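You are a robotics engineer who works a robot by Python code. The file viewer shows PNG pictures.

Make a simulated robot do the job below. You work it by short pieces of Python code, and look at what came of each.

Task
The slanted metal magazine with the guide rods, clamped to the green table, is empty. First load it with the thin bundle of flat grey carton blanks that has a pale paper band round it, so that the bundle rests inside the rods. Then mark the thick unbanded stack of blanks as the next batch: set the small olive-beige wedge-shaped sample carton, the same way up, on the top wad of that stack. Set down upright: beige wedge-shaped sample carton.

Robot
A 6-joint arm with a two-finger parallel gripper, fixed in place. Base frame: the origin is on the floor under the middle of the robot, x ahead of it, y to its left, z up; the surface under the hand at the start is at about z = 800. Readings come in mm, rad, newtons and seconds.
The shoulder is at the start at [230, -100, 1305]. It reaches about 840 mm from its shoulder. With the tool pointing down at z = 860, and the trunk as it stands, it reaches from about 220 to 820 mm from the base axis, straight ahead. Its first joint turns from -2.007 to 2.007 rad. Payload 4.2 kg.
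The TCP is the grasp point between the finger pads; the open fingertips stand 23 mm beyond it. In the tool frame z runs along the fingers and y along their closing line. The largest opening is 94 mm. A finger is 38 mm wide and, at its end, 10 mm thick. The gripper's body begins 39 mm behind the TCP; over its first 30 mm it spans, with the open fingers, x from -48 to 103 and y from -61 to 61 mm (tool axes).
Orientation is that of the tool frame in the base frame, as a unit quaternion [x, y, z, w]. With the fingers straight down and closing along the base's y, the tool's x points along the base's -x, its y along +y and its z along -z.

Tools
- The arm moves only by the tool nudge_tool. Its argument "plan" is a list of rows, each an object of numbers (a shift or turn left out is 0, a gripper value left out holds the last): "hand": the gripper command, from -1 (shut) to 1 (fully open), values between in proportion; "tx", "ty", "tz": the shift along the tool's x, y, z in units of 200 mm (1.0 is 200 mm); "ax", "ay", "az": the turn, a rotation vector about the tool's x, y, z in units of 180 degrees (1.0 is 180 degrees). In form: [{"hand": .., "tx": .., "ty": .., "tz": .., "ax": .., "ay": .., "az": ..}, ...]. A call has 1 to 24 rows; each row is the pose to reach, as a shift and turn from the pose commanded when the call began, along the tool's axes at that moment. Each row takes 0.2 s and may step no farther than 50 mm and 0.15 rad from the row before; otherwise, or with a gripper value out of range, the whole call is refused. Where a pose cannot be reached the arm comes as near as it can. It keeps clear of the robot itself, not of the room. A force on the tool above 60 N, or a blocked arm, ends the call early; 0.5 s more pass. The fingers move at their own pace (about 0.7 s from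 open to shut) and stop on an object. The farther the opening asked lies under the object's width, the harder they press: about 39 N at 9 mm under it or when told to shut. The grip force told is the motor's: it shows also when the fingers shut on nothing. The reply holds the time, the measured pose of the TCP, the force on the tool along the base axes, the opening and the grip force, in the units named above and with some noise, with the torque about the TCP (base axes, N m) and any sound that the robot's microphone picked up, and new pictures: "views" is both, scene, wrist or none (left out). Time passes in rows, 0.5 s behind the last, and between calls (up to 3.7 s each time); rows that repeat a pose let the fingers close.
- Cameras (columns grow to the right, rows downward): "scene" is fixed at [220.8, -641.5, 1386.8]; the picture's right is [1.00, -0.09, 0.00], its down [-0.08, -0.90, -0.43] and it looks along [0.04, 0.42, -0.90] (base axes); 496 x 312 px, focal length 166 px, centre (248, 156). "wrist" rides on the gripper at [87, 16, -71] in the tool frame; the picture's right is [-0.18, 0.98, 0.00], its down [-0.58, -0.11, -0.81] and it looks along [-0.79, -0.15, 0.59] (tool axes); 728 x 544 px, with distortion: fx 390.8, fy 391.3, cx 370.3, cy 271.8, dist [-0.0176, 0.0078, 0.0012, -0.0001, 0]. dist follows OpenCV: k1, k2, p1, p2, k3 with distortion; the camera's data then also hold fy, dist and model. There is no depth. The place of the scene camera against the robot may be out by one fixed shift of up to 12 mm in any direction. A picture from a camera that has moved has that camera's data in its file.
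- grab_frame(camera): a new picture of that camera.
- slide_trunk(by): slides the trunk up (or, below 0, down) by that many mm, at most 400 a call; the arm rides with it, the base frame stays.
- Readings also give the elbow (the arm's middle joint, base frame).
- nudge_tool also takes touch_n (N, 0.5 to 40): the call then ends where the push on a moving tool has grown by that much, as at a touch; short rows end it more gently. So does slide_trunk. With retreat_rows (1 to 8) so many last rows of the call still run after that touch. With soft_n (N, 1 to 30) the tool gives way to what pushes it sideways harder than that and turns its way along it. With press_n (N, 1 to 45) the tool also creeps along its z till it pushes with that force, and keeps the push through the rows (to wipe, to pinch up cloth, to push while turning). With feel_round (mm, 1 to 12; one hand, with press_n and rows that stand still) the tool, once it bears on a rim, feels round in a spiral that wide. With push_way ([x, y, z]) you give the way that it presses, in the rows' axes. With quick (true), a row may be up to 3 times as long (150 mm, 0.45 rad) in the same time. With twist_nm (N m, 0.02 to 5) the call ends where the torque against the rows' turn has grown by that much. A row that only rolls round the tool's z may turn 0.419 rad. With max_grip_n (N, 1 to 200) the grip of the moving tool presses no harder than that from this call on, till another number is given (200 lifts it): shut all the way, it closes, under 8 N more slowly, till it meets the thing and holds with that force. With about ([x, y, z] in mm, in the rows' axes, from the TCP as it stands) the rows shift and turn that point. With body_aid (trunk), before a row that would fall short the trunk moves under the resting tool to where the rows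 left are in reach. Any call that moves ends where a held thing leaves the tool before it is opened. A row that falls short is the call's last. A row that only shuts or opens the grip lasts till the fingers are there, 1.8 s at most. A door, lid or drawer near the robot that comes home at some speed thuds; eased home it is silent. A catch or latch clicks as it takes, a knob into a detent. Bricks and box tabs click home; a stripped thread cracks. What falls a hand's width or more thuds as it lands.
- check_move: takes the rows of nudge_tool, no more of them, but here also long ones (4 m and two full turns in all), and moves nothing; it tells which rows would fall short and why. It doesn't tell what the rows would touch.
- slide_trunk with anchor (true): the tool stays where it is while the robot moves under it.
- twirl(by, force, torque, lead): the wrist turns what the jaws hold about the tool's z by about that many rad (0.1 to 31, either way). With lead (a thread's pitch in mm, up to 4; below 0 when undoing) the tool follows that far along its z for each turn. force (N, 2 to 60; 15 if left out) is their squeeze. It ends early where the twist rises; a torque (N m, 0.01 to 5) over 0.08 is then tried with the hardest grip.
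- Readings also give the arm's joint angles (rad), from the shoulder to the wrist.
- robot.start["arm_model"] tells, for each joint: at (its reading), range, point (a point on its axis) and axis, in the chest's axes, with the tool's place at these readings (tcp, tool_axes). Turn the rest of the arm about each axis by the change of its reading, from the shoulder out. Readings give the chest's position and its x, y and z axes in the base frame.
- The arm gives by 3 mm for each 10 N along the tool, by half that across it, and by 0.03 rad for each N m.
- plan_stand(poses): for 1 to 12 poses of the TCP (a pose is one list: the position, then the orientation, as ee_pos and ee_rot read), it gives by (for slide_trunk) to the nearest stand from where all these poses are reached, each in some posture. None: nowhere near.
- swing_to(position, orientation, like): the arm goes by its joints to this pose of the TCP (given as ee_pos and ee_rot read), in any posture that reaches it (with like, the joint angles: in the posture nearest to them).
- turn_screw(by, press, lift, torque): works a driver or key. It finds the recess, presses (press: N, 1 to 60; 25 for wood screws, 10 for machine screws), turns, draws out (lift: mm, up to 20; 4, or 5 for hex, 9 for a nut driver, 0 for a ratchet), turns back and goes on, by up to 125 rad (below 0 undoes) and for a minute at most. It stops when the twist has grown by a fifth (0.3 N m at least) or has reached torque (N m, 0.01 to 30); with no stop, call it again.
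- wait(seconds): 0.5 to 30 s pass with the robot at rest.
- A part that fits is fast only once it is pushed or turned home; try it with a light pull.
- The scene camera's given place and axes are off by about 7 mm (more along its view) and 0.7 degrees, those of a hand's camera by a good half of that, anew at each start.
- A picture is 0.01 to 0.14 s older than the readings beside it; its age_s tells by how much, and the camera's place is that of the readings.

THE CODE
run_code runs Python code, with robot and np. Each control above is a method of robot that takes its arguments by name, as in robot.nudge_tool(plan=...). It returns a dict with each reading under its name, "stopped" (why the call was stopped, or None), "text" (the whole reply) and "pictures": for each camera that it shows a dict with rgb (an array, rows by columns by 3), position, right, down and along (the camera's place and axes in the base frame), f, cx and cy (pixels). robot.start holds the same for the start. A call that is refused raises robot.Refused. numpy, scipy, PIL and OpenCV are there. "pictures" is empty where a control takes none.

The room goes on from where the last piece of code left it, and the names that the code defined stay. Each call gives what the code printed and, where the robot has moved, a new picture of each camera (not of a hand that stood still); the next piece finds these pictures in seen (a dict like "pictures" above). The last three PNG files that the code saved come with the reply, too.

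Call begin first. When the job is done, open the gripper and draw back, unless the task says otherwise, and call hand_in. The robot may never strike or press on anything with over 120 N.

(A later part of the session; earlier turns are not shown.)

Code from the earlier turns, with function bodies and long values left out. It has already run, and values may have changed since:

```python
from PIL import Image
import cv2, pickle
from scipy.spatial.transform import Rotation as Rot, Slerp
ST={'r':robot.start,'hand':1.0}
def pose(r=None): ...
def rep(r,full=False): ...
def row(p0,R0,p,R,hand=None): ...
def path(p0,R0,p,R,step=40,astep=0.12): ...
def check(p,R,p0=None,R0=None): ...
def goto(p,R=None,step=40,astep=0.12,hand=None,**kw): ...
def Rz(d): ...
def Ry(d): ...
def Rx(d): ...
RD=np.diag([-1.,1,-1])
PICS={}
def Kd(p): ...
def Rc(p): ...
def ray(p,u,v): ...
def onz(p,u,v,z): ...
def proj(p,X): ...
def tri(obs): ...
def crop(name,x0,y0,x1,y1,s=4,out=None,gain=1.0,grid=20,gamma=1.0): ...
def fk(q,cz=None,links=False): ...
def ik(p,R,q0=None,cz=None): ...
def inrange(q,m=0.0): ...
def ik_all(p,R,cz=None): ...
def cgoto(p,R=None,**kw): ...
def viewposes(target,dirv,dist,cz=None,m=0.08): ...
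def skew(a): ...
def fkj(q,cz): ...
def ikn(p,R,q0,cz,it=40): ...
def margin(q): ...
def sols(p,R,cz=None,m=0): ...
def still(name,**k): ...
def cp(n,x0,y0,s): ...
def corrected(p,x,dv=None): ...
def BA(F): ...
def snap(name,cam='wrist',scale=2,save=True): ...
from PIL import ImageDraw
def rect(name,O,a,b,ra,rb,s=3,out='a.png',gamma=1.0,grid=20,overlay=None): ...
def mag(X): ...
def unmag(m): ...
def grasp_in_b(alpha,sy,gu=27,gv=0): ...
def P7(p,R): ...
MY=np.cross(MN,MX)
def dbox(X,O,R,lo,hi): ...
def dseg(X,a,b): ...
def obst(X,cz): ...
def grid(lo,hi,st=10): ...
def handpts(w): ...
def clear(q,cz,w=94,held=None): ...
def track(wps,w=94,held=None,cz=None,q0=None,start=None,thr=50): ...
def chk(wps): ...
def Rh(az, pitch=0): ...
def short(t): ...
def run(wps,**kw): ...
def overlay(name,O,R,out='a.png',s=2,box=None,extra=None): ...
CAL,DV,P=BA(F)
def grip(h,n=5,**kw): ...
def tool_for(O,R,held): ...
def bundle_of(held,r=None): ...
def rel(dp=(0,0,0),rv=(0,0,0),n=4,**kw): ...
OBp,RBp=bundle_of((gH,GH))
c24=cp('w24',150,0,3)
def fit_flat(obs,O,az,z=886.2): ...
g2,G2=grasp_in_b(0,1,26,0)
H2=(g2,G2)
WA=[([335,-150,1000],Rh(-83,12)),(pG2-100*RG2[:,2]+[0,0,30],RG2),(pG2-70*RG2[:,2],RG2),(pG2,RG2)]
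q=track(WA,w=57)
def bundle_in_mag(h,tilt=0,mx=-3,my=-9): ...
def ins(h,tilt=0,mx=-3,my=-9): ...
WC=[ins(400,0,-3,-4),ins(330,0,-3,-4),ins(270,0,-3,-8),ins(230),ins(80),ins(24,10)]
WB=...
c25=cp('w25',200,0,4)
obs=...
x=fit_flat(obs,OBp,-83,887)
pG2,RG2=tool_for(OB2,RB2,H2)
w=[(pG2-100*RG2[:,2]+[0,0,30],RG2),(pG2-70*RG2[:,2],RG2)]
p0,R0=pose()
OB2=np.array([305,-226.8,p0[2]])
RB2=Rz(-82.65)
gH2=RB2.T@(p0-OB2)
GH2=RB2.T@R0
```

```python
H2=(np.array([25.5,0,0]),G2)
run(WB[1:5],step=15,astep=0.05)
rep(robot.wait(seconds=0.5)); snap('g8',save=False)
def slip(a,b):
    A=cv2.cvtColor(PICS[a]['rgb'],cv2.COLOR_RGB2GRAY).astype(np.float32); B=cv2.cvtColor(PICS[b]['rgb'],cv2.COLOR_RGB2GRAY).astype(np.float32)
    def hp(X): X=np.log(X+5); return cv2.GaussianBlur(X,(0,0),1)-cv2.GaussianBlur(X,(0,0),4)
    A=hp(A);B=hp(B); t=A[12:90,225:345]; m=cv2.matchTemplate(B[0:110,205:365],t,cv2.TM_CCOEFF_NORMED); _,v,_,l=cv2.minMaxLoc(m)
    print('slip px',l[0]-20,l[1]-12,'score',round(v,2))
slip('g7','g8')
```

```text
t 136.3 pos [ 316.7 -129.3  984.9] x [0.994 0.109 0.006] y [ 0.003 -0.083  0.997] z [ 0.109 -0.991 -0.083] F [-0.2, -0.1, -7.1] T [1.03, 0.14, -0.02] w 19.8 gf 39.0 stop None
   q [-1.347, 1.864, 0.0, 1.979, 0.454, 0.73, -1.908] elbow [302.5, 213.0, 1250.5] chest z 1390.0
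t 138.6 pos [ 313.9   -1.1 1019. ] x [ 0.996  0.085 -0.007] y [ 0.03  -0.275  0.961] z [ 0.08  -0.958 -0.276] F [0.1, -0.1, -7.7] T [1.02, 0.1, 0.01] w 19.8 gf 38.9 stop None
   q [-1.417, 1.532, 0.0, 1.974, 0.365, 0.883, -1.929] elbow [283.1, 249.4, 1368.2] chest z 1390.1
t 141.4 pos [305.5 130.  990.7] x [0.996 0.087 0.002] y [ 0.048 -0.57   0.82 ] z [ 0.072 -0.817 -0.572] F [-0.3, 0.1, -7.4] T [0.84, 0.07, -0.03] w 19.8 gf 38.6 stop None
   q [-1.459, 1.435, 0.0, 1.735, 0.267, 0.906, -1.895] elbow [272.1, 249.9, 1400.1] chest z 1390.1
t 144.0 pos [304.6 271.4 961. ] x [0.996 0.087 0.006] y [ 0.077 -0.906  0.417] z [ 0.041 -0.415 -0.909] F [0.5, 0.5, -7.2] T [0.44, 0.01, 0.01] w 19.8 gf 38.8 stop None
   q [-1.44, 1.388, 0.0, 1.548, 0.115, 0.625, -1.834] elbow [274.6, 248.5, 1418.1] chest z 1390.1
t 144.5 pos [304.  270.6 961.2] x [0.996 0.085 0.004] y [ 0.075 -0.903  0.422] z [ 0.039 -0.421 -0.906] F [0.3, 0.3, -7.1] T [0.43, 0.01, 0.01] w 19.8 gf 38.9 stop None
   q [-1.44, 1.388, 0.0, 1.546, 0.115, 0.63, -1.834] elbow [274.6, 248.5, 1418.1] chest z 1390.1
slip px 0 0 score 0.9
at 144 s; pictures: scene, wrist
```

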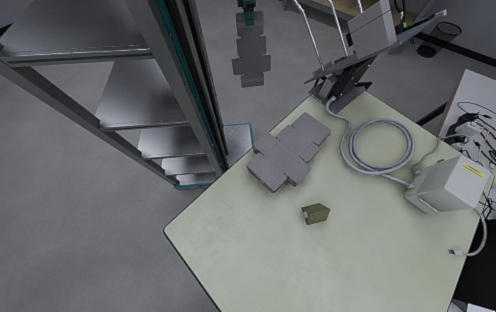

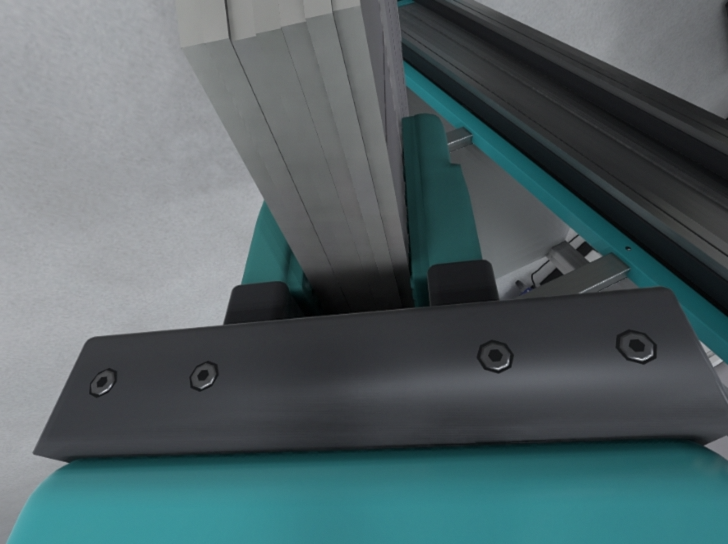

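```python
w=WB[5:10]+[ins(470,0,-40),ins(400,0,-3,-4)]
track(w,w=20,held=H2,thr=70)
run(w,step=20,astep=0.08)
rep(robot.wait(seconds=1.0)); snap('g9',save=False); slip('g7','g9')
def state():
    O,R=bundle_of(H2); f=lambda u,v,w=0: mag(O+R@np.array([u,v,w])).round(1)
    print('flap lower N',f(259,83),'S',f(259,-83),'| upper S',f(178.5,-85),'| tab end',f(332,0),'top',f(0,0),'tcp',mag(pose()[0]).round(1))
state()
```

```text
0 [330. 370. 960.] q [-1.37  1.4   0.    1.37  0.02  0.45 -1.81] marg 0.53 err 0.000 dq 0.03 {'bundle-column': 58}
1 [ 380.  385. 1000.] q [-1.27  1.31  0.    1.4  -0.    0.43 -1.84] marg 0.61 err 0.000 dq 0.03 {}
2 [ 380.  380. 1100.] q [-1.27  1.05  0.    1.58 -0.    0.5  -0.65] marg 0.68 err 0.000 dq 0.08 {}
3 [ 390.  380. 1250.] q [-1.25  0.74  0.    1.62 -0.    0.78  0.67] marg 0.69 err 0.000 dq 0.08 {}
4 [ 430.  360. 1400.] q [-1.06  0.49  0.    1.56 -0.29  0.99  0.74] marg 0.73 err 0.000 dq 0.05 {}
5 [ 531.  177. 1368.] q [-0.33  0.45  0.    1.95 -0.9   0.69  0.37] marg 0.57 err 0.000 dq 0.07 {}
6 [ 590.  154. 1321.] q [-0.24  0.63  0.    1.81 -0.9   0.72  0.28] marg 0.57 err 0.000 dq 0.05 {'bundle-rodA': 31}
t 146.1 pos [332.2 369.6 959.5] x [ 0.999  0.032 -0.006] y [ 0.032 -0.995  0.096] z [-0.002 -0.096 -0.995] F [0.5, -0.1, -8.3] T [0.09, -0.03, 0.03] w 19.8 gf 38.4 stop None
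   q [-1.367, 1.405, 0.0, 1.367, 0.017, 0.464, -1.815] elbow [302.1, 244.3, 1412.1] chest z 1390.1
t 147.8 pos [ 377.7  385.8 1000.6] x [ 1.    -0.028  0.006] y [-0.028 -1.    -0.006] z [ 0.006  0.006 -1.   ] F [0.1, 1.0, -8.0] T [-0.03, 0.08, 0.02] w 19.8 gf 38.9 stop None
   q [-1.276, 1.302, 0.0, 1.424, 0.003, 0.405, -1.84] elbow [330.1, 234.1, 1448.6] chest z 1390.1
t 151.3 pos [ 381.3  380.4 1100.9] x [ 0.339 -0.941 -0.003] y [-0.941 -0.339 -0.   ] z [-0.     0.003 -1.   ] F [-0.1, 0.1, -6.6] T [0.05, 0.0, 0.01] w 19.8 gf 38.8 stop None
   q [-1.267, 1.049, 0.0, 1.595, -0.002, 0.494, -0.649] elbow [326.0, 207.2, 1531.6] chest z 1390.0
t 155.1 pos [ 391.1  377.3 1249.1] x [-0.839 -0.545  0.001] y [-0.545  0.839  0.002] z [-0.002  0.001 -1.   ] F [0.1, -1.2, -6.8] T [-0.01, -0.01, -0.01] w 19.8 gf 38.9 stop None
   q [-1.244, 0.737, 0.0, 1.639, -0.005, 0.764, 0.672] elbow [315.2, 146.9, 1626.4] chest z 1390.0
t 157.2 pos [ 430.2  361.1 1400.5] x [-0.838 -0.546 -0.002] y [-0.539  0.826  0.168] z [-0.09   0.142 -0.986] F [0.0, 0.3, -7.4] T [-0.13, -0.08, 0.02] w 19.8 gf 39.4 stop None
   q [-1.068, 0.485, 0.0, 1.555, -0.279, 1.004, 0.733] elbow [325.5, 70.2, 1682.8] chest z 1390.0
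t 160.3 pos [ 530.2  176.3 1366.9] x [-0.841 -0.542  0.003] y [-0.423  0.661  0.62 ] z [-0.338  0.519 -0.785] F [-0.6, 0.1, -7.6] T [-0.53, -0.38, 0.01] w 19.8 gf 39.0 stop None
   q [-0.326, 0.447, 0.0, 1.96, -0.895, 0.693, 0.363] elbow [404.4, -39.3, 1690.4] chest z 1390.0
t 162.3 pos [ 588.3  153.3 1319.9] x [-0.841 -0.541  0.002] y [-0.422  0.658  0.624] z [-0.339  0.524 -0.782] F [0.4, -0.4, -7.1] T [-0.55, -0.37, -0.03] w 19.8 gf 38.7 stop None
   q [-0.234, 0.632, 0.0, 1.815, -0.901, 0.723, 0.271] elbow [463.3, -43.4, 1647.9] chest z 1390.0
t 163.3 pos [ 588.7  153.4 1319.8] x [-0.841 -0.541  0.002] y [-0.422  0.658  0.624] z [-0.339  0.524 -0.782] F [-0.7, 0.2, -7.6] T [-0.53, -0.37, 0.05] w 19.8 gf 39.5 stop None
   q [-0.234, 0.632, 0.0, 1.813, -0.901, 0.723, 0.271] elbow [458.8, -47.2, 1647.6] chest z 1390.0
slip px 1 3 score 0.77
flap lower N [-87.5  -3.  401.3] S [ 78.5  -2.8 401.1] | upper S [ 80.6 -83.3 400.7] | tab end [ -4.6  70.1 401.5] top [  -4.2 -261.9  399.9] tcp [  -4.2 -236.4  400. ]
at 163 s; pictures: scene, wrist
```

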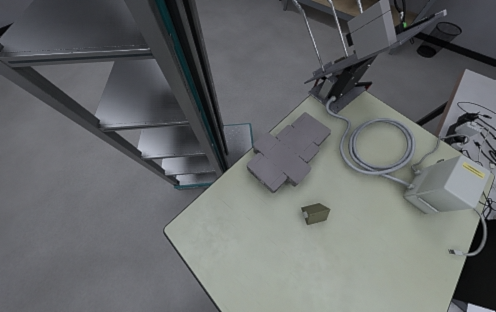

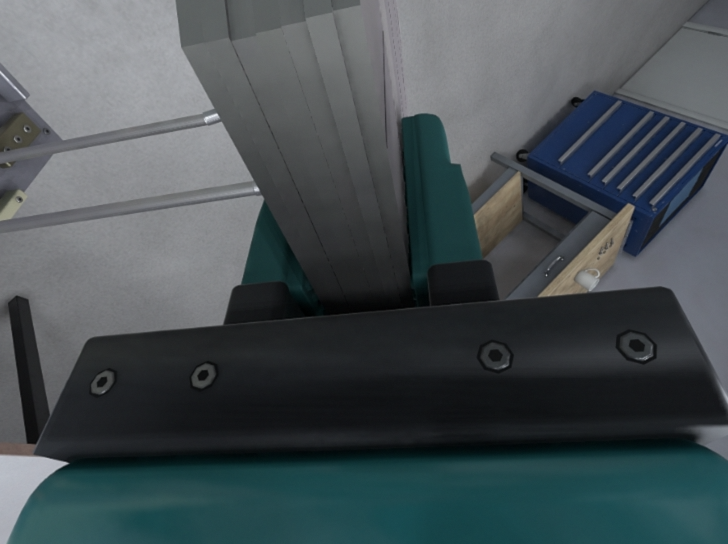

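```python
def rods(name,out='a.png',s=3,box=(0,0,460,330)):
    p=PICS[name]; im=Image.fromarray(p['rgb']).resize((728*s,544*s),Image.BICUBIC); d=ImageDraw.Draw(im)
    for k in 'AB':
        X=np.vstack([np.linspace(P[k+'base'],P[k+'bend'],10),P[k+'tip']]); uv=(proj(p,X)+.5)*s; d.line([tuple(x) for x in uv],fill='red')
    O,R=bundle_of(H2)
    for u,v in ((259,-105),(178.5,-105),(332,-66),(173.5,-70),(0,61)):
        uv=(proj(p,[O+R@np.array([u,v,w]) for w in (-10,10)])+.5)*s; d.line([tuple(x) for x in uv],fill='yellow')
    im.crop([b*s for b in box]).save(out)
rods('g9')
Image.fromarray(np.vstack([PICS[k]['rgb'][:130,160:420] for k in ('g7','g8','g9')])).resize((1040,1560),Image.BICUBIC).save('b.png')
```

```text
at 163 s; pictures: a.png, b.png
```

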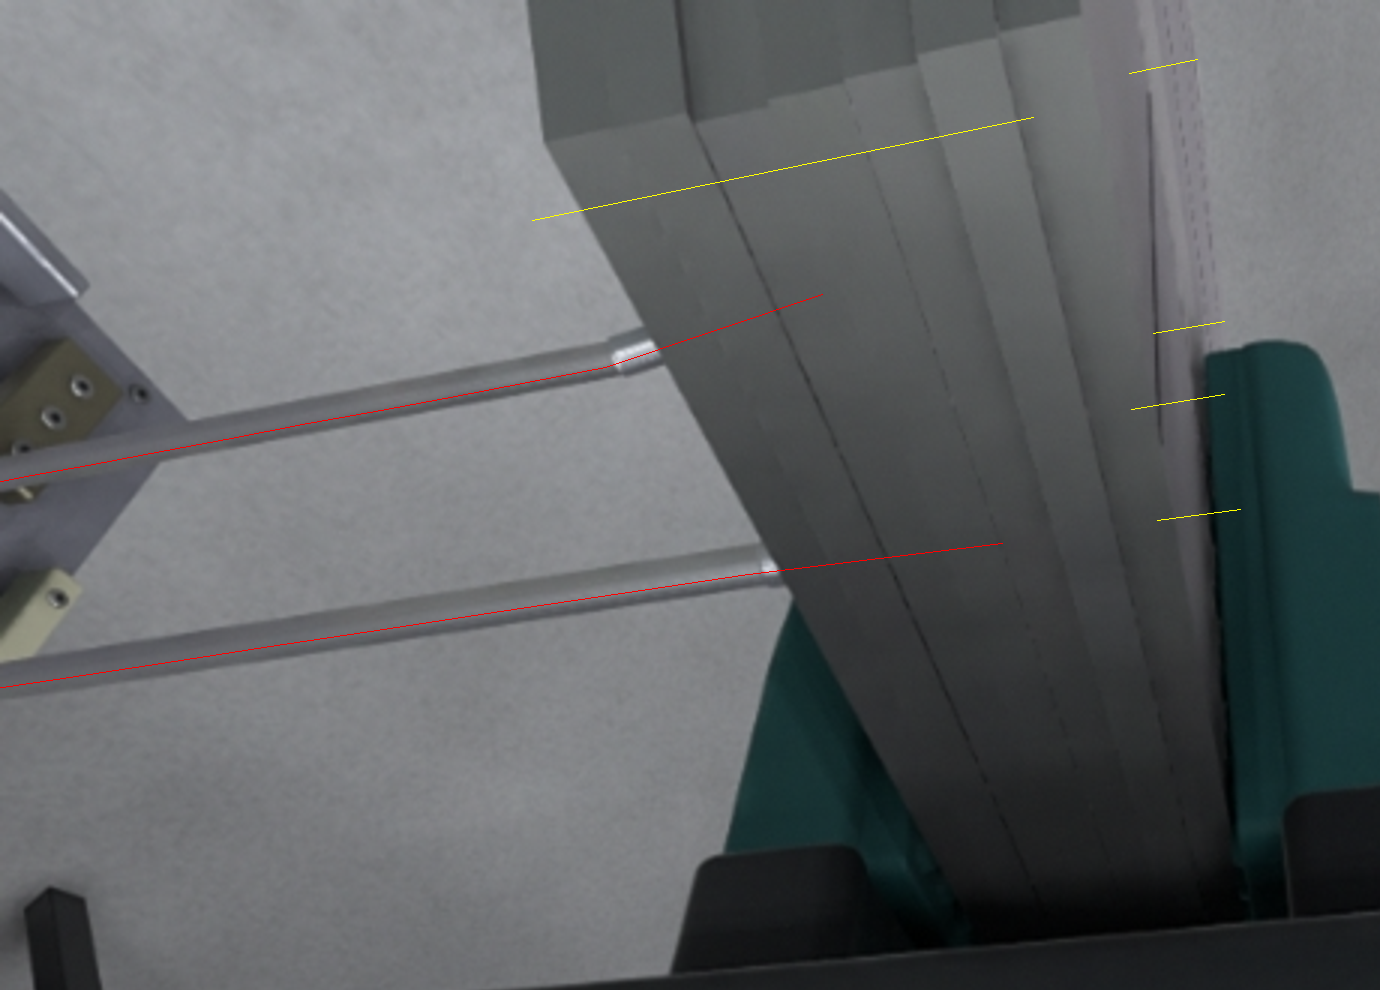

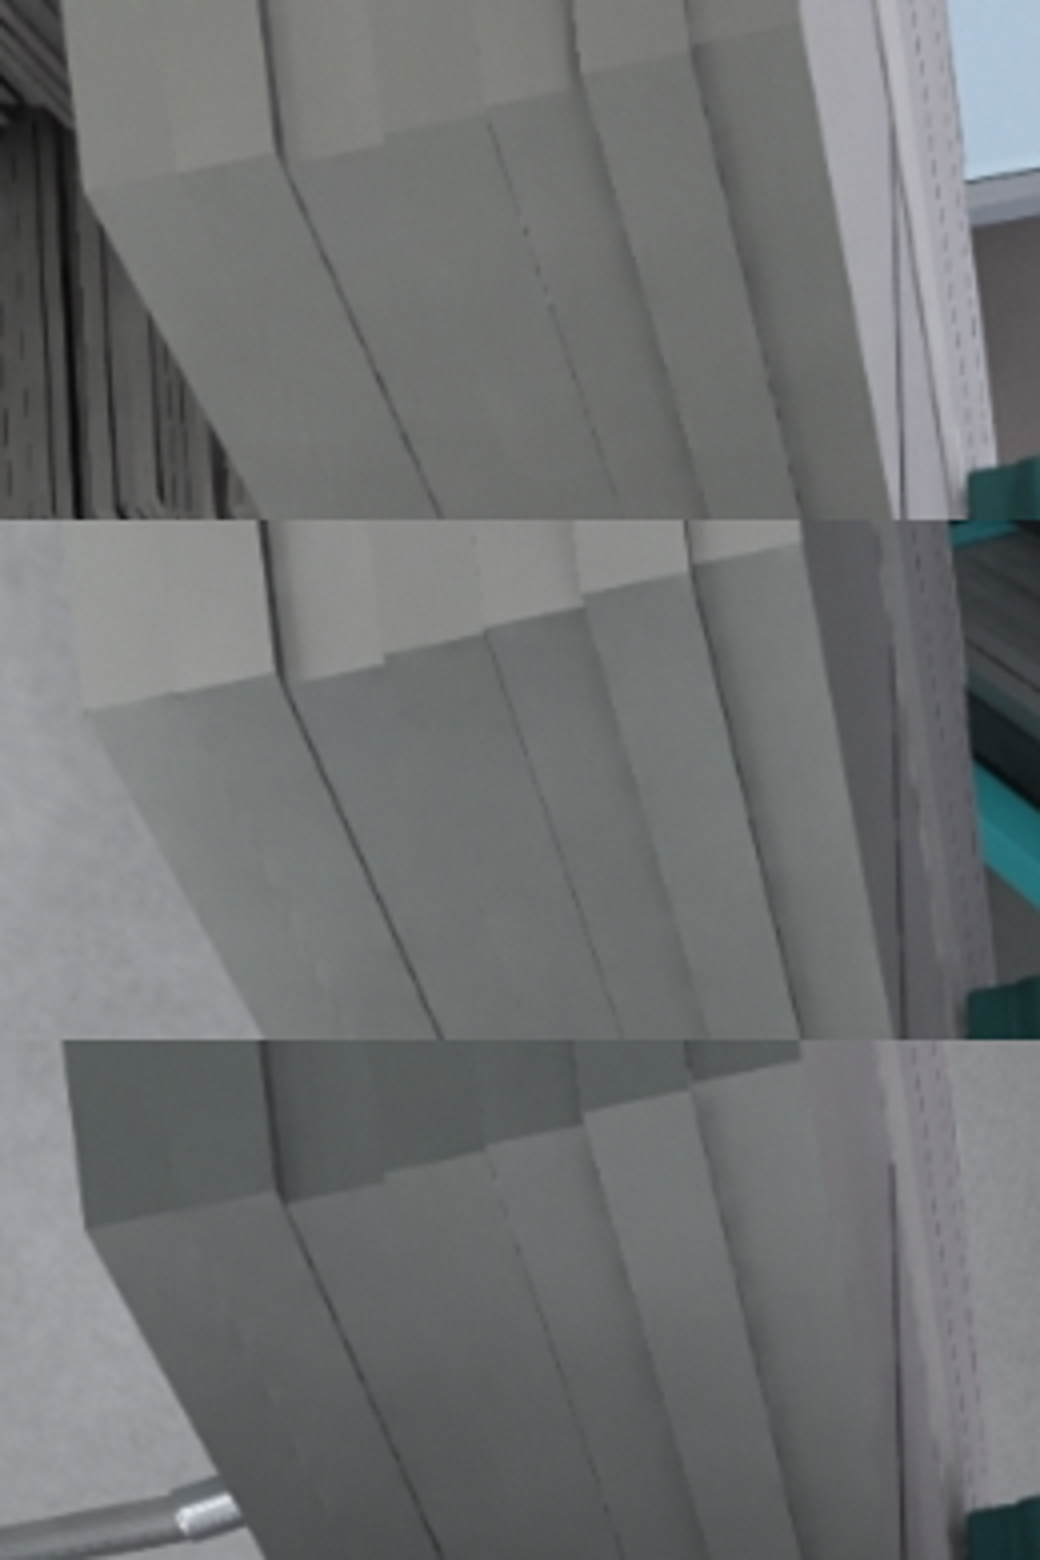

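```python
def stage(h,tilt=0,mx=-3,my=-9,step=8,tn=3,astep=0.02):
    p,R=ins(h,tilt,mx,my); r=goto(p,R,step=step,astep=astep,touch_n=tn)
    r2=rep(robot.wait(seconds=0.6)); state(); return r['stopped']
for a in [(375,0,-3,-5),(330,0,-3,-5),(280,0,-3,-7),(250,0,-3,-8.5),(205,0,-3,-9)]:
    if stage(*a): break
snap('g10',save=False); rods('g10')
```

```text
t 164.8 pos [ 601.7  135.9 1306.1] x [-0.841 -0.542 -0.002] y [-0.425  0.658  0.621] z [-0.335  0.523 -0.783] F [-0.7, -0.2, -6.6] T [-0.56, -0.35, 0.02] w 19.8 gf 39.1 stop None
   q [-0.192, 0.672, 0.0, 1.792, -0.892, 0.733, 0.22] elbow [469.9, -54.3, 1642.4] chest z 1390.1
t 165.4 pos [ 601.8  136.1 1305.9] x [-0.841 -0.542 -0.002] y [-0.425  0.658  0.621] z [-0.335  0.523 -0.783] F [-0.4, -0.4, -7.8] T [-0.54, -0.35, 0.03] w 19.8 gf 39.0 stop None
   q [-0.192, 0.672, 0.0, 1.792, -0.894, 0.735, 0.22] elbow [469.9, -54.3, 1642.4] chest z 1390.0
flap lower N [-85.3  -5.3 374.7] S [ 80.7  -5.6 375. ] | upper S [ 82.6 -86.1 374.8] | tab end [ -2.2  67.6 375. ] top [  -2.6 -264.4  374.4] tcp [  -2.6 -238.9  374.4]
t 167.6 pos [ 622.8  109.  1276.7] x [-0.841 -0.542 -0.002] y [-0.425  0.658  0.621] z [-0.335  0.523 -0.783] F [0.5, -0.8, -5.9] T [-0.53, -0.41, -0.02] w 19.8 gf 38.8 stop None
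   q [-0.126, 0.749, 0.0, 1.756, -0.874, 0.749, 0.134] elbow [492.5, -67.3, 1620.1] chest z 1390.0
t 168.2 pos [ 622.7  109.1 1276.8] x [-0.841 -0.542 -0.002] y [-0.425  0.658  0.621] z [-0.335  0.523 -0.783] F [-0.7, -0.9, -6.7] T [-0.55, -0.36, -0.03] w 19.8 gf 39.2 stop None
   q [-0.126, 0.747, 0.0, 1.756, -0.874, 0.749, 0.134] elbow [492.5, -67.3, 1620.1] chest z 1390.0
flap lower N [-82.3  -3.6 330. ] S [ 83.7  -3.8 330.3] | upper S [ 85.6 -84.3 330.1] | tab end [  0.8  69.3 330.3] top [   0.3 -262.7  329.6] tcp [   0.4 -237.2  329.7]
t 170.7 pos [ 641.1   71.9 1248. ] x [-0.841 -0.542 -0.002] y [-0.425  0.658  0.621] z [-0.335  0.523 -0.783] F [-0.2, 0.6, -6.0] T [-0.56, -0.37, 0.01] w 19.8 gf 38.8 stop None
   q [-0.045, 0.826, 0.0, 1.712, -0.855, 0.777, 0.038] elbow [513.2, -86.1, 1598.3] chest z 1390.1
t 171.3 pos [ 641.1   71.9 1248.1] x [-0.841 -0.542 -0.002] y [-0.425  0.658  0.621] z [-0.335  0.523 -0.783] F [-0.1, 0.3, -7.2] T [-0.51, -0.35, -0.02] w 19.8 gf 39.3 stop None
   q [-0.045, 0.826, 0.0, 1.712, -0.857, 0.777, 0.038] elbow [513.2, -86.1, 1598.3] chest z 1390.0
flap lower N [-87.   -6.6 279.8] S [ 79.   -6.9 280.1] | upper S [ 80.9 -87.4 280. ] | tab end [ -3.9  66.3 280.1] top [  -4.3 -265.7  279.5] tcp [  -4.3 -240.2  279.5]
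t 173.0 pos [ 655.2   51.8 1231.4] x [-0.839 -0.543  0.004] y [-0.424  0.659  0.621] z [-0.34   0.52  -0.784] F [-0.6, 0.5, -8.0] T [-0.52, -0.34, -0.04] w 19.8 gf 39.5 stop None
   q [-0.005, 0.885, 0.0, 1.649, -0.857, 0.812, 0.014] elbow [523.5, -97.4, 1582.6] chest z 1390.0
t 173.6 pos [ 655.1   51.7 1231.3] x [-0.84  -0.542  0.005] y [-0.423  0.661  0.62 ] z [-0.339  0.519 -0.785] F [-0.4, 0.0, -7.4] T [-0.55, -0.39, 0.02] w 19.8 gf 39.2 stop None
   q [-0.005, 0.885, 0.0, 1.651, -0.857, 0.812, 0.014] elbow [523.5, -97.4, 1582.6] chest z 1390.0
flap lower N [-87.5  -9.2 250.1] S [ 78.5  -8.4 249.7] | upper S [ 80.8 -88.9 249.6] | tab end [ -4.9  64.2 249.9] top [  -3.4 -267.8  249.8] tcp [  -3.5 -242.3  249.8]
t 175.9 pos [ 674.4   22.6 1204.8] x [-0.842 -0.539  0.001] y [-0.422  0.66   0.622] z [-0.336  0.524 -0.783] F [0.5, -0.3, -8.0] T [-0.52, -0.37, 0.02] w 19.8 gf 38.7 stop None
   q [0.054, 0.972, 0.0, 1.566, -0.852, 0.836, -0.037] elbow [539.5, -118.3, 1559.9] chest z 1390.0
t 176.5 pos [ 674.3   22.5 1205. ] x [-0.843 -0.538 -0.002] y [-0.423  0.661  0.619] z [-0.332  0.523 -0.785] F [0.2, -0.6, -6.9] T [-0.57, -0.35, 0.0] w 19.8 gf 38.7 stop None
   q [0.054, 0.972, 0.0, 1.567, -0.852, 0.836, -0.037] elbow [539.5, -118.3, 1559.9] chest z 1390.0
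flap lower N [-85.2  -9.5 206.1] S [ 80.8 -10.2 205.8] | upper S [ 82.5 -90.7 205.8] | tab end [ -1.9  63.2 205.9] top [  -3.2 -268.8  206.1] tcp [  -3.1 -243.3  206.1]
at 176 s; pictures: scene, wrist, a.png
```

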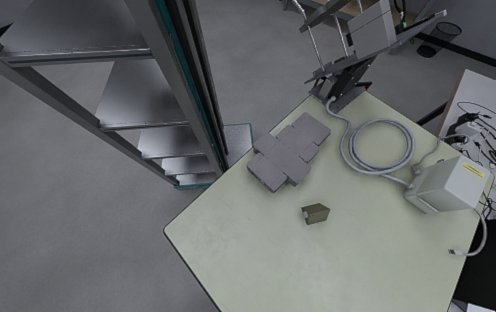

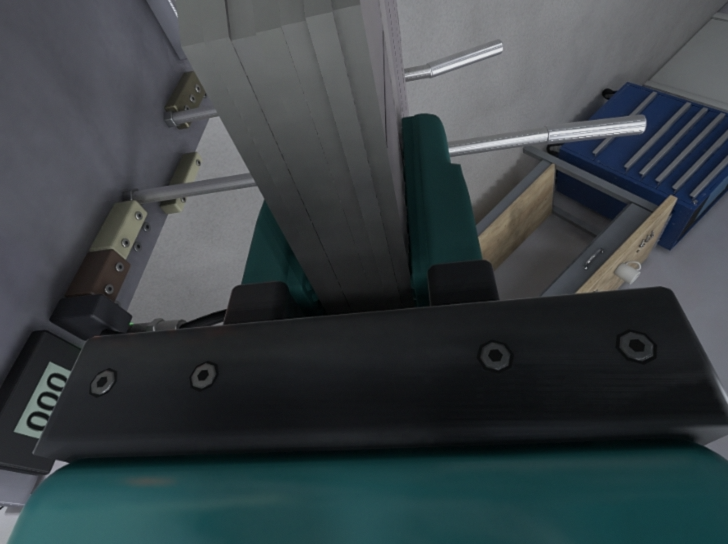

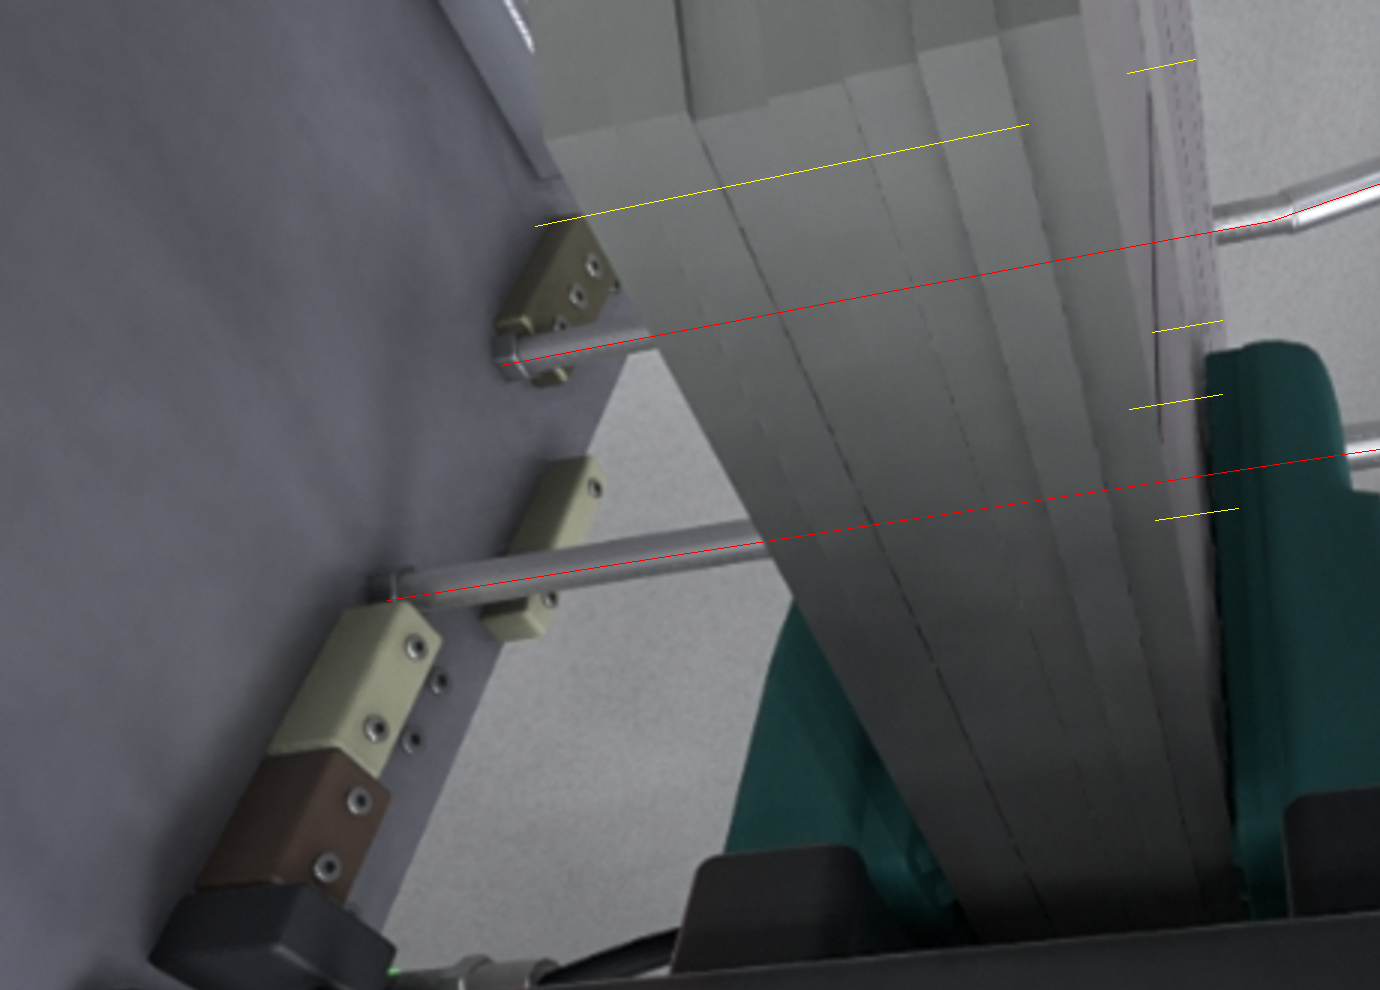

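```python
for a in [(150,0,-2.5,-8.5),(110,0,-2,-8.5),(80,0,-2,-8.5)]:
    if stage(*a): break
snap('g11',save=False); rods('g11')
```

```text
t 179.2 pos [ 697.8  -13.8 1168.1] x [-0.843 -0.538 -0.002] y [-0.423  0.661  0.619] z [-0.332  0.523 -0.785] F [0.5, 0.0, -8.0] T [-0.52, -0.36, -0.02] w 19.8 gf 39.0 stop None
   q [0.122, 1.101, 0.0, 1.414, -0.869, 0.894, -0.066] elbow [556.6, -138.9, 1516.4] chest z 1390.0
t 179.8 pos [ 697.7  -13.7 1168. ] x [-0.843 -0.538 -0.002] y [-0.423  0.661  0.619] z [-0.332  0.523 -0.785] F [-0.3, -0.3, -6.8] T [-0.56, -0.39, 0.01] w 19.8 gf 38.9 stop None
   q [0.122, 1.101, 0.0, 1.415, -0.867, 0.892, -0.066] elbow [556.6, -138.9, 1516.4] chest z 1390.0
flap lower N [-85.1  -7.2 149.4] S [ 80.9  -7.9 149. ] | upper S [ 82.6 -88.4 149.1] | tab end [ -1.8  65.5 149.1] top [  -3.2 -266.5  149.4] tcp [  -3.1 -241.   149.4]
t 182.4 pos [ 716.5  -39.4 1145. ] x [-0.837 -0.547  0.006] y [-0.427  0.659  0.619] z [-0.342  0.515 -0.786] F [-0.2, -0.1, -6.9] T [-0.54, -0.33, 0.0] w 19.8 gf 38.9 stop None
   q [0.166, 1.208, 0.0, 1.26, -0.913, 0.96, -0.045] elbow [565.8, -157.3, 1481.0] chest z 1390.0
t 183.0 pos [ 716.6  -39.4 1145. ] x [-0.837 -0.547  0.005] y [-0.427  0.658  0.62 ] z [-0.343  0.517 -0.785] F [-1.3, 0.7, -7.5] T [-0.56, -0.36, 0.02] w 19.8 gf 39.3 stop None
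   q [0.166, 1.208, 0.0, 1.258, -0.915, 0.96, -0.045] elbow [565.8, -157.3, 1481.0] chest z 1390.0
flap lower N [-86.   -9.9 109.9] S [ 80.   -8.5 110.3] | upper S [ 82.7 -89.  110.3] | tab end [ -3.6  63.8 110.1] top [  -0.9 -268.2  110.1] tcp [  -1.1 -242.7  110.1]
t 184.7 pos [ 728.4  -57.9 1124.1] x [-0.84  -0.543  0.001] y [-0.426  0.66   0.619] z [-0.336  0.52  -0.785] F [0.5, -0.1, -7.6] T [-0.56, -0.37, 0.0] w 19.8 gf 39.1 stop None
   q [0.204, 1.295, 0.0, 1.129, -0.963, 1.002, -0.014] elbow [570.5, -169.1, 1448.3] chest z 1390.0
t 185.3 pos [ 728.3  -57.9 1124.2] x [-0.84  -0.543  0.001] y [-0.426  0.66   0.619] z [-0.336  0.52  -0.785] F [-0.3, -0.5, -7.2] T [-0.51, -0.37, 0.0] w 19.8 gf 38.8 stop None
   q [0.202, 1.295, 0.0, 1.129, -0.965, 1.002, -0.014] elbow [570.5, -169.1, 1448.3] chest z 1390.0
flap lower N [-84.6  -6.6  79.7] S [81.4 -6.3 79.8] | upper S [ 83.5 -86.8  79.9] | tab end [-1.7 66.5 79.7] top [  -1.2 -265.5   80.1] tcp [  -1.3 -240.    80.1]
at 185 s; pictures: scene, wrist, a.png
```

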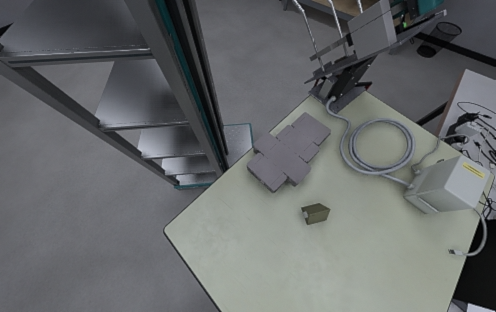

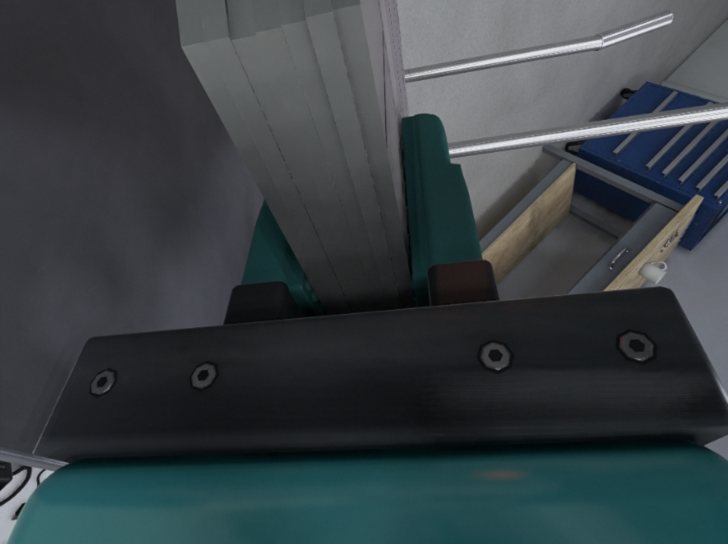

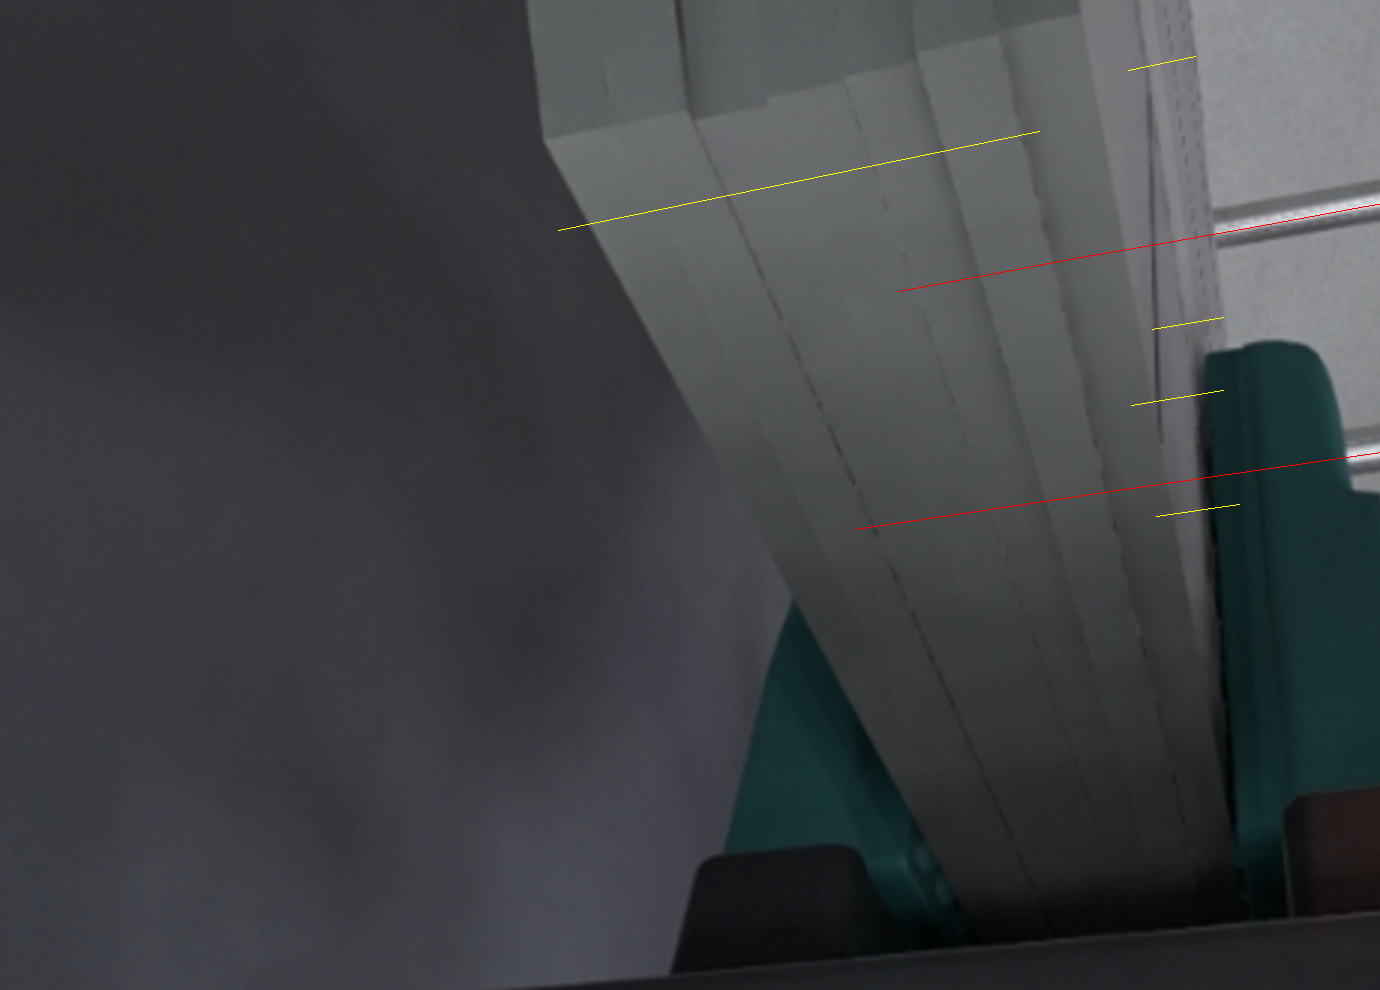

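```python
for a in [(55,4.5,-2,-9,5,3,0.015),(33,8.5,-2,-8.5,4,3,0.015),(24,9.5,-2,-8,2,2.5,0.01)]:
    if stage(*a): break
snap('g12',save=False); snap('s1',cam='scene',save=False); crop('s1',280,0,470,130,s=7,out='a.png',gamma=0.7);
```

```text
t 187.0 pos [ 729.9  -64.9 1123.7] x [-0.844 -0.536 -0.002] y [-0.444  0.698  0.561] z [-0.299  0.474 -0.828] F [-0.3, -0.2, -7.1] T [-0.49, -0.32, 0.01] w 19.8 gf 38.6 stop None
   q [0.185, 1.237, 0.0, 1.222, -0.792, 0.958, -0.154] elbow [568.6, -162.3, 1471.4] chest z 1390.0
t 187.6 pos [ 729.9  -64.8 1123.7] x [-0.844 -0.536 -0.002] y [-0.444  0.698  0.561] z [-0.299  0.474 -0.828] F [-0.4, 0.4, -7.6] T [-0.46, -0.33, 0.03] w 19.8 gf 39.3 stop None
   q [0.185, 1.236, 0.0, 1.223, -0.792, 0.958, -0.154] elbow [568.6, -162.3, 1471.4] chest z 1390.0
flap lower N [-85.4 -10.4  57.8] S [ 80.6 -11.3  57.1] | upper S [ 82.1 -91.6  63. ] | tab end [-2.  62.  52.1] top [  -3.8 -269.1   76.4] tcp [  -3.7 -243.7   74.5]
t 189.3 pos [ 732.9  -65.  1116. ] x [-0.838 -0.545  0.   ] y [-0.474  0.728  0.496] z [-0.27   0.416 -0.868] F [0.4, 0.1, -8.6] T [-0.5, -0.29, 0.03] w 19.8 gf 38.9 stop None
   q [0.155, 1.21, 0.0, 1.272, -0.651, 0.918, -0.258] elbow [564.3, -153.1, 1476.5] chest z 1390.0
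t 189.9 pos [ 733.   -65.1 1116.1] x [-0.838 -0.545  0.   ] y [-0.474  0.728  0.496] z [-0.27   0.416 -0.868] F [0.4, 0.5, -7.5] T [-0.44, -0.28, -0.02] w 19.8 gf 39.0 stop None
   q [0.155, 1.21, 0.0, 1.272, -0.651, 0.918, -0.26] elbow [563.3, -153.1, 1479.8] chest z 1390.0
flap lower N [-84.8  -8.3  33.1] S [81.2 -7.8 33.7] | upper S [ 83.4 -87.4  45.7] | tab end [-1.9 64.1 22.5] top [  -1.2 -264.1   72.1] tcp [  -1.2 -238.9   68.3]
t 191.1 pos [ 733.5  -69.9 1111.3] x [-0.841 -0.541  0.001] y [-0.473  0.737  0.483] z [-0.262  0.405 -0.876] F [0.5, -0.7, -4.4] T [-0.21, -0.07, 0.03] w 19.8 gf 38.4 stop None
   q [0.157, 1.213, 0.0, 1.272, -0.628, 0.909, -0.276] elbow [564.5, -151.7, 1478.8] chest z 1390.1
t 191.7 pos [ 733.5  -69.8 1111.3] x [-0.841 -0.541  0.001] y [-0.473  0.737  0.483] z [-0.262  0.405 -0.876] F [1.0, -0.7, -4.8] T [-0.21, -0.07, 0.09] w 19.8 gf 39.0 stop None
   q [0.157, 1.213, 0.0, 1.272, -0.628, 0.909, -0.276] elbow [563.6, -150.2, 1478.5] chest z 1390.0
flap lower N [-86.6  -7.5  23.8] S [79.4 -7.4 23.6] | upper S [ 81.5 -86.8  36.8] | tab end [-3.7 64.6 11.8] top [  -3.3 -262.9   66.2] tcp [  -3.3 -237.8   62. ]
at 192 s; pictures: scene, wrist, a.png
```

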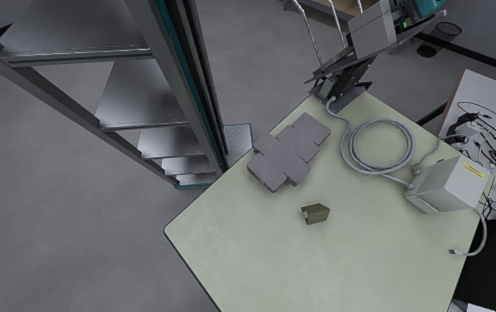

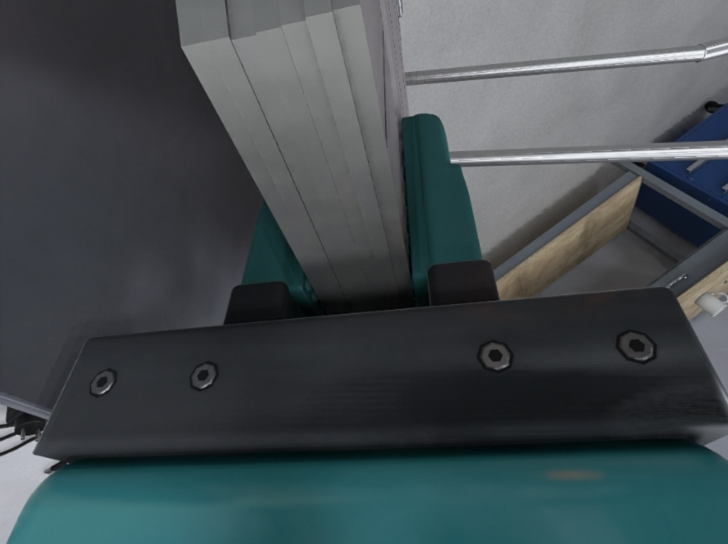

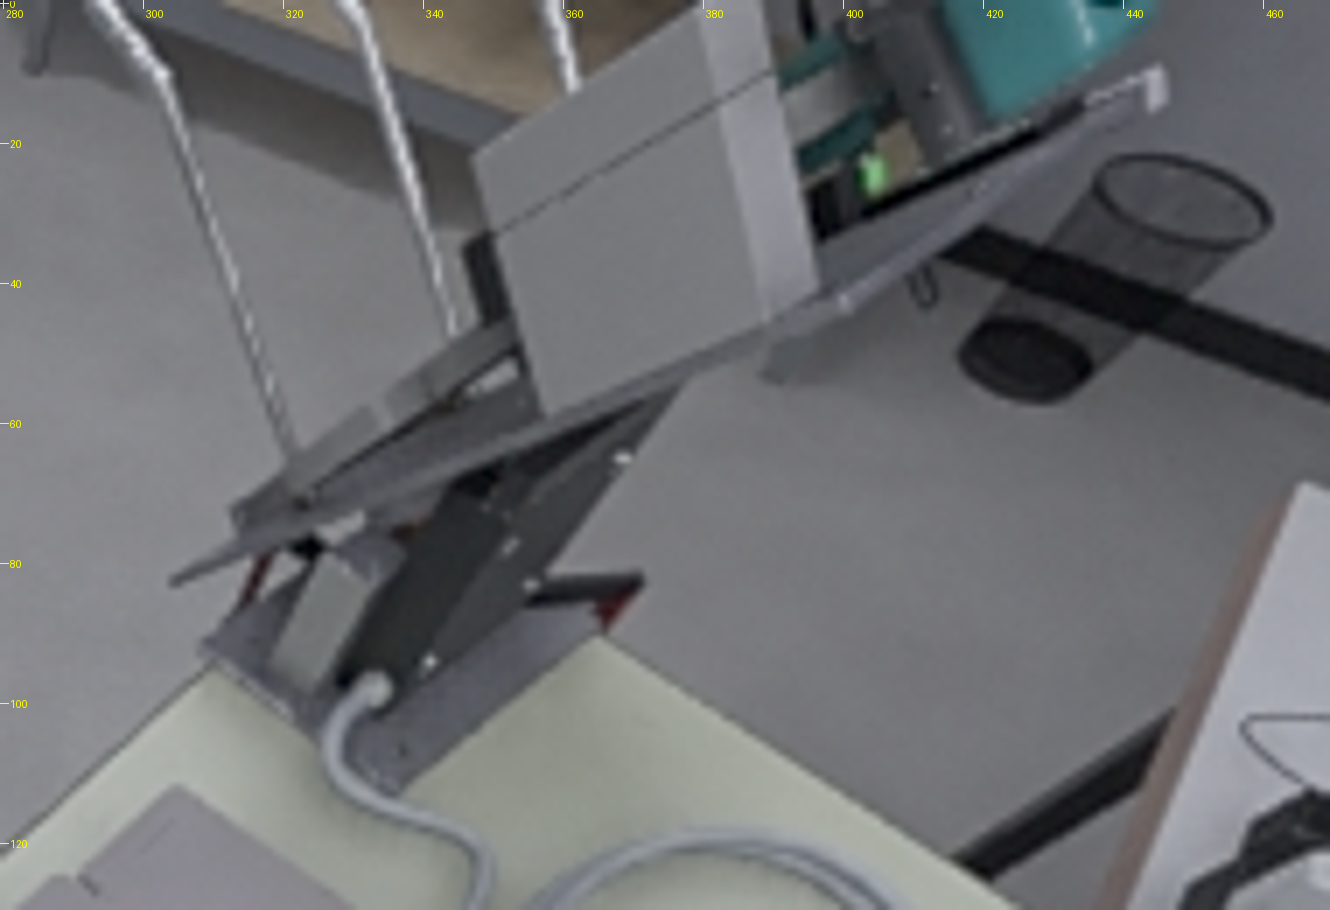

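```python
def hw(w): return w/47-1
for w_ in (24,30,38,46,54,62,70):
    r=robot.nudge_tool(plan=[{'hand':hw(w_)}]); ST['r']=r
    print(w_,r['grip_width'],r['ft_force'],r['wrist_torque'],mag(pose()[0]).round(1),r['stopped'],[l for l in r['text'].split('\n') if 'sound' in l.lower()])
rep(robot.wait(seconds=0.6))
snap('s2',cam='scene',save=False); crop('s2',280,0,470,130,s=7,out='a.png',gamma=0.7);
```

```text
24 24.2 [0.9, -1.3, 0.1] [0.04, 0.05, -0.01] [  -3.9 -237.9   61.9] None []
30 30.4 [0.2, -1.5, -1.5] [0.04, 0.0, 0.03] [  -3.6 -237.7   62. ] None []
38 38.5 [2.0, -1.7, -1.5] [0.08, 0.0, -0.01] [  -3.5 -237.6   62.4] None []
46 45.8 [0.4, -0.8, -1.0] [0.01, 0.05, 0.01] [  -3.6 -237.5   61.7] None []
54 54.3 [0.9, -1.6, -2.1] [0.07, 0.07, 0.02] [  -3.6 -238.    61.8] None []
62 62.5 [1.0, -0.9, -1.9] [0.06, 0.07, -0.01] [  -3.7 -237.9   62. ] None []
70 69.9 [0.0, -2.4, -1.6] [0.04, 0.01, -0.02] [  -3.3 -237.6   61.9] None []
t 196.6 pos [ 733.4  -69.7 1111.1] x [-0.84  -0.542 -0.001] y [-0.475  0.735  0.484] z [-0.261  0.407 -0.875] F [0.6, -2.5, -0.8] T [0.05, 0.05, -0.03] w 70.0 gf 0.7 stop None
   q [0.157, 1.213, 0.0, 1.272, -0.627, 0.908, -0.278] elbow [565.5, -153.0, 1477.1] chest z 1390.1
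at 197 s; pictures: scene, wrist, a.png
```

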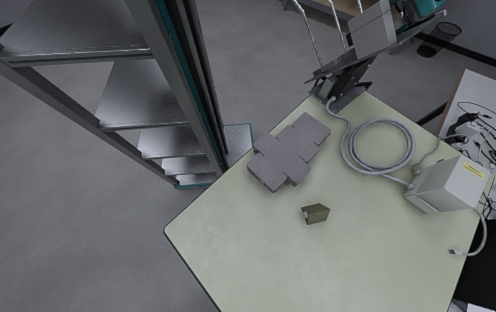

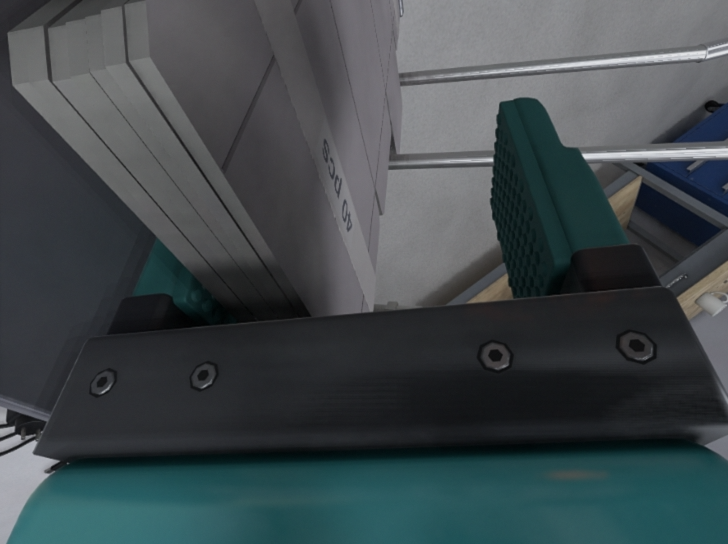

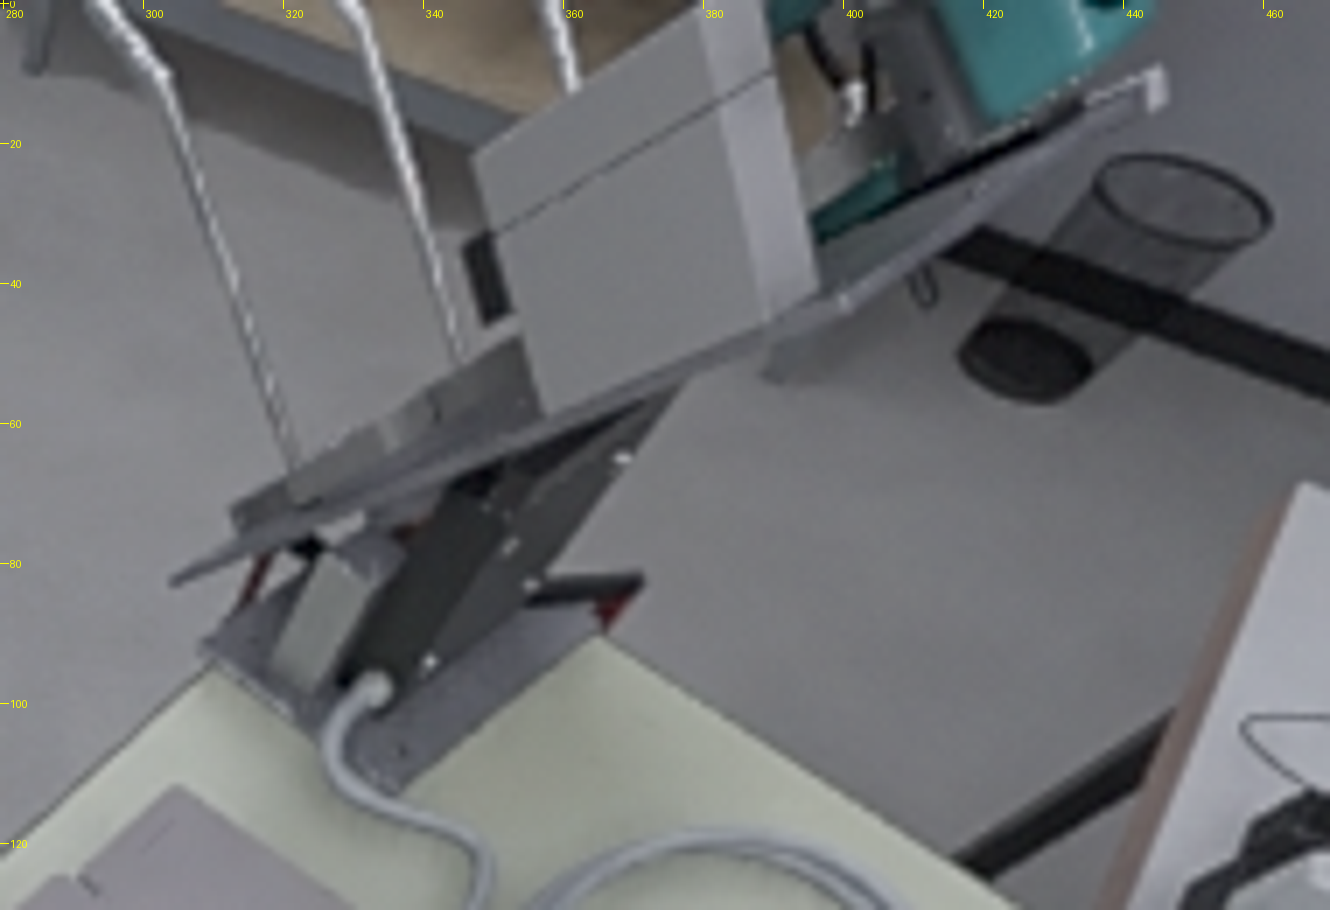

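```python
snap('g13',save=False); pt_,Rt_=pose()
for uv in ((540,101),(563,146),(578,148),(628,240)):
    o,d=ray('g13',*uv); o=Rt_.T@(o-pt_); d=Rt_.T@d; print(uv,(o+d*(20-o[0])/d[0]).round(1))
rel(-22*MY,n=8,touch_n=6)
rep(robot.wait(seconds=0.5)); print(mag(pose()[0]))
```

```text
(540, 101) [20.  47.3 19.8]
(563, 146) [20.  47.8  2. ]
(578, 148) [20.  50.5  0.7]
(628, 240) [ 20.   51.3 -25.2]
t 198.7 pos [ 740.9  -81.2 1128.9] x [-0.84  -0.542 -0.001] y [-0.475  0.735  0.484] z [-0.261  0.407 -0.875] F [2.1, -0.2, -1.5] T [0.03, 0.04, -0.02] w 69.6 gf 0.9 stop None
   q [0.178, 1.196, 0.0, 1.241, -0.663, 0.958, -0.25] elbow [560.6, -158.3, 1484.0] chest z 1390.1
t 199.2 pos [ 740.8  -81.2 1128.9] x [-0.84  -0.543  0.   ] y [-0.475  0.735  0.484] z [-0.263  0.407 -0.875] F [1.2, -0.6, -2.4] T [-0.01, -0.02, 0.0] w 69.7 gf 1.1 stop None
   q [0.178, 1.196, 0.0, 1.241, -0.661, 0.958, -0.251] elbow [560.6, -158.3, 1484.0] chest z 1390.1
[  -3.369 -259.985   62.285]
at 199 s; pictures: scene, wrist
```

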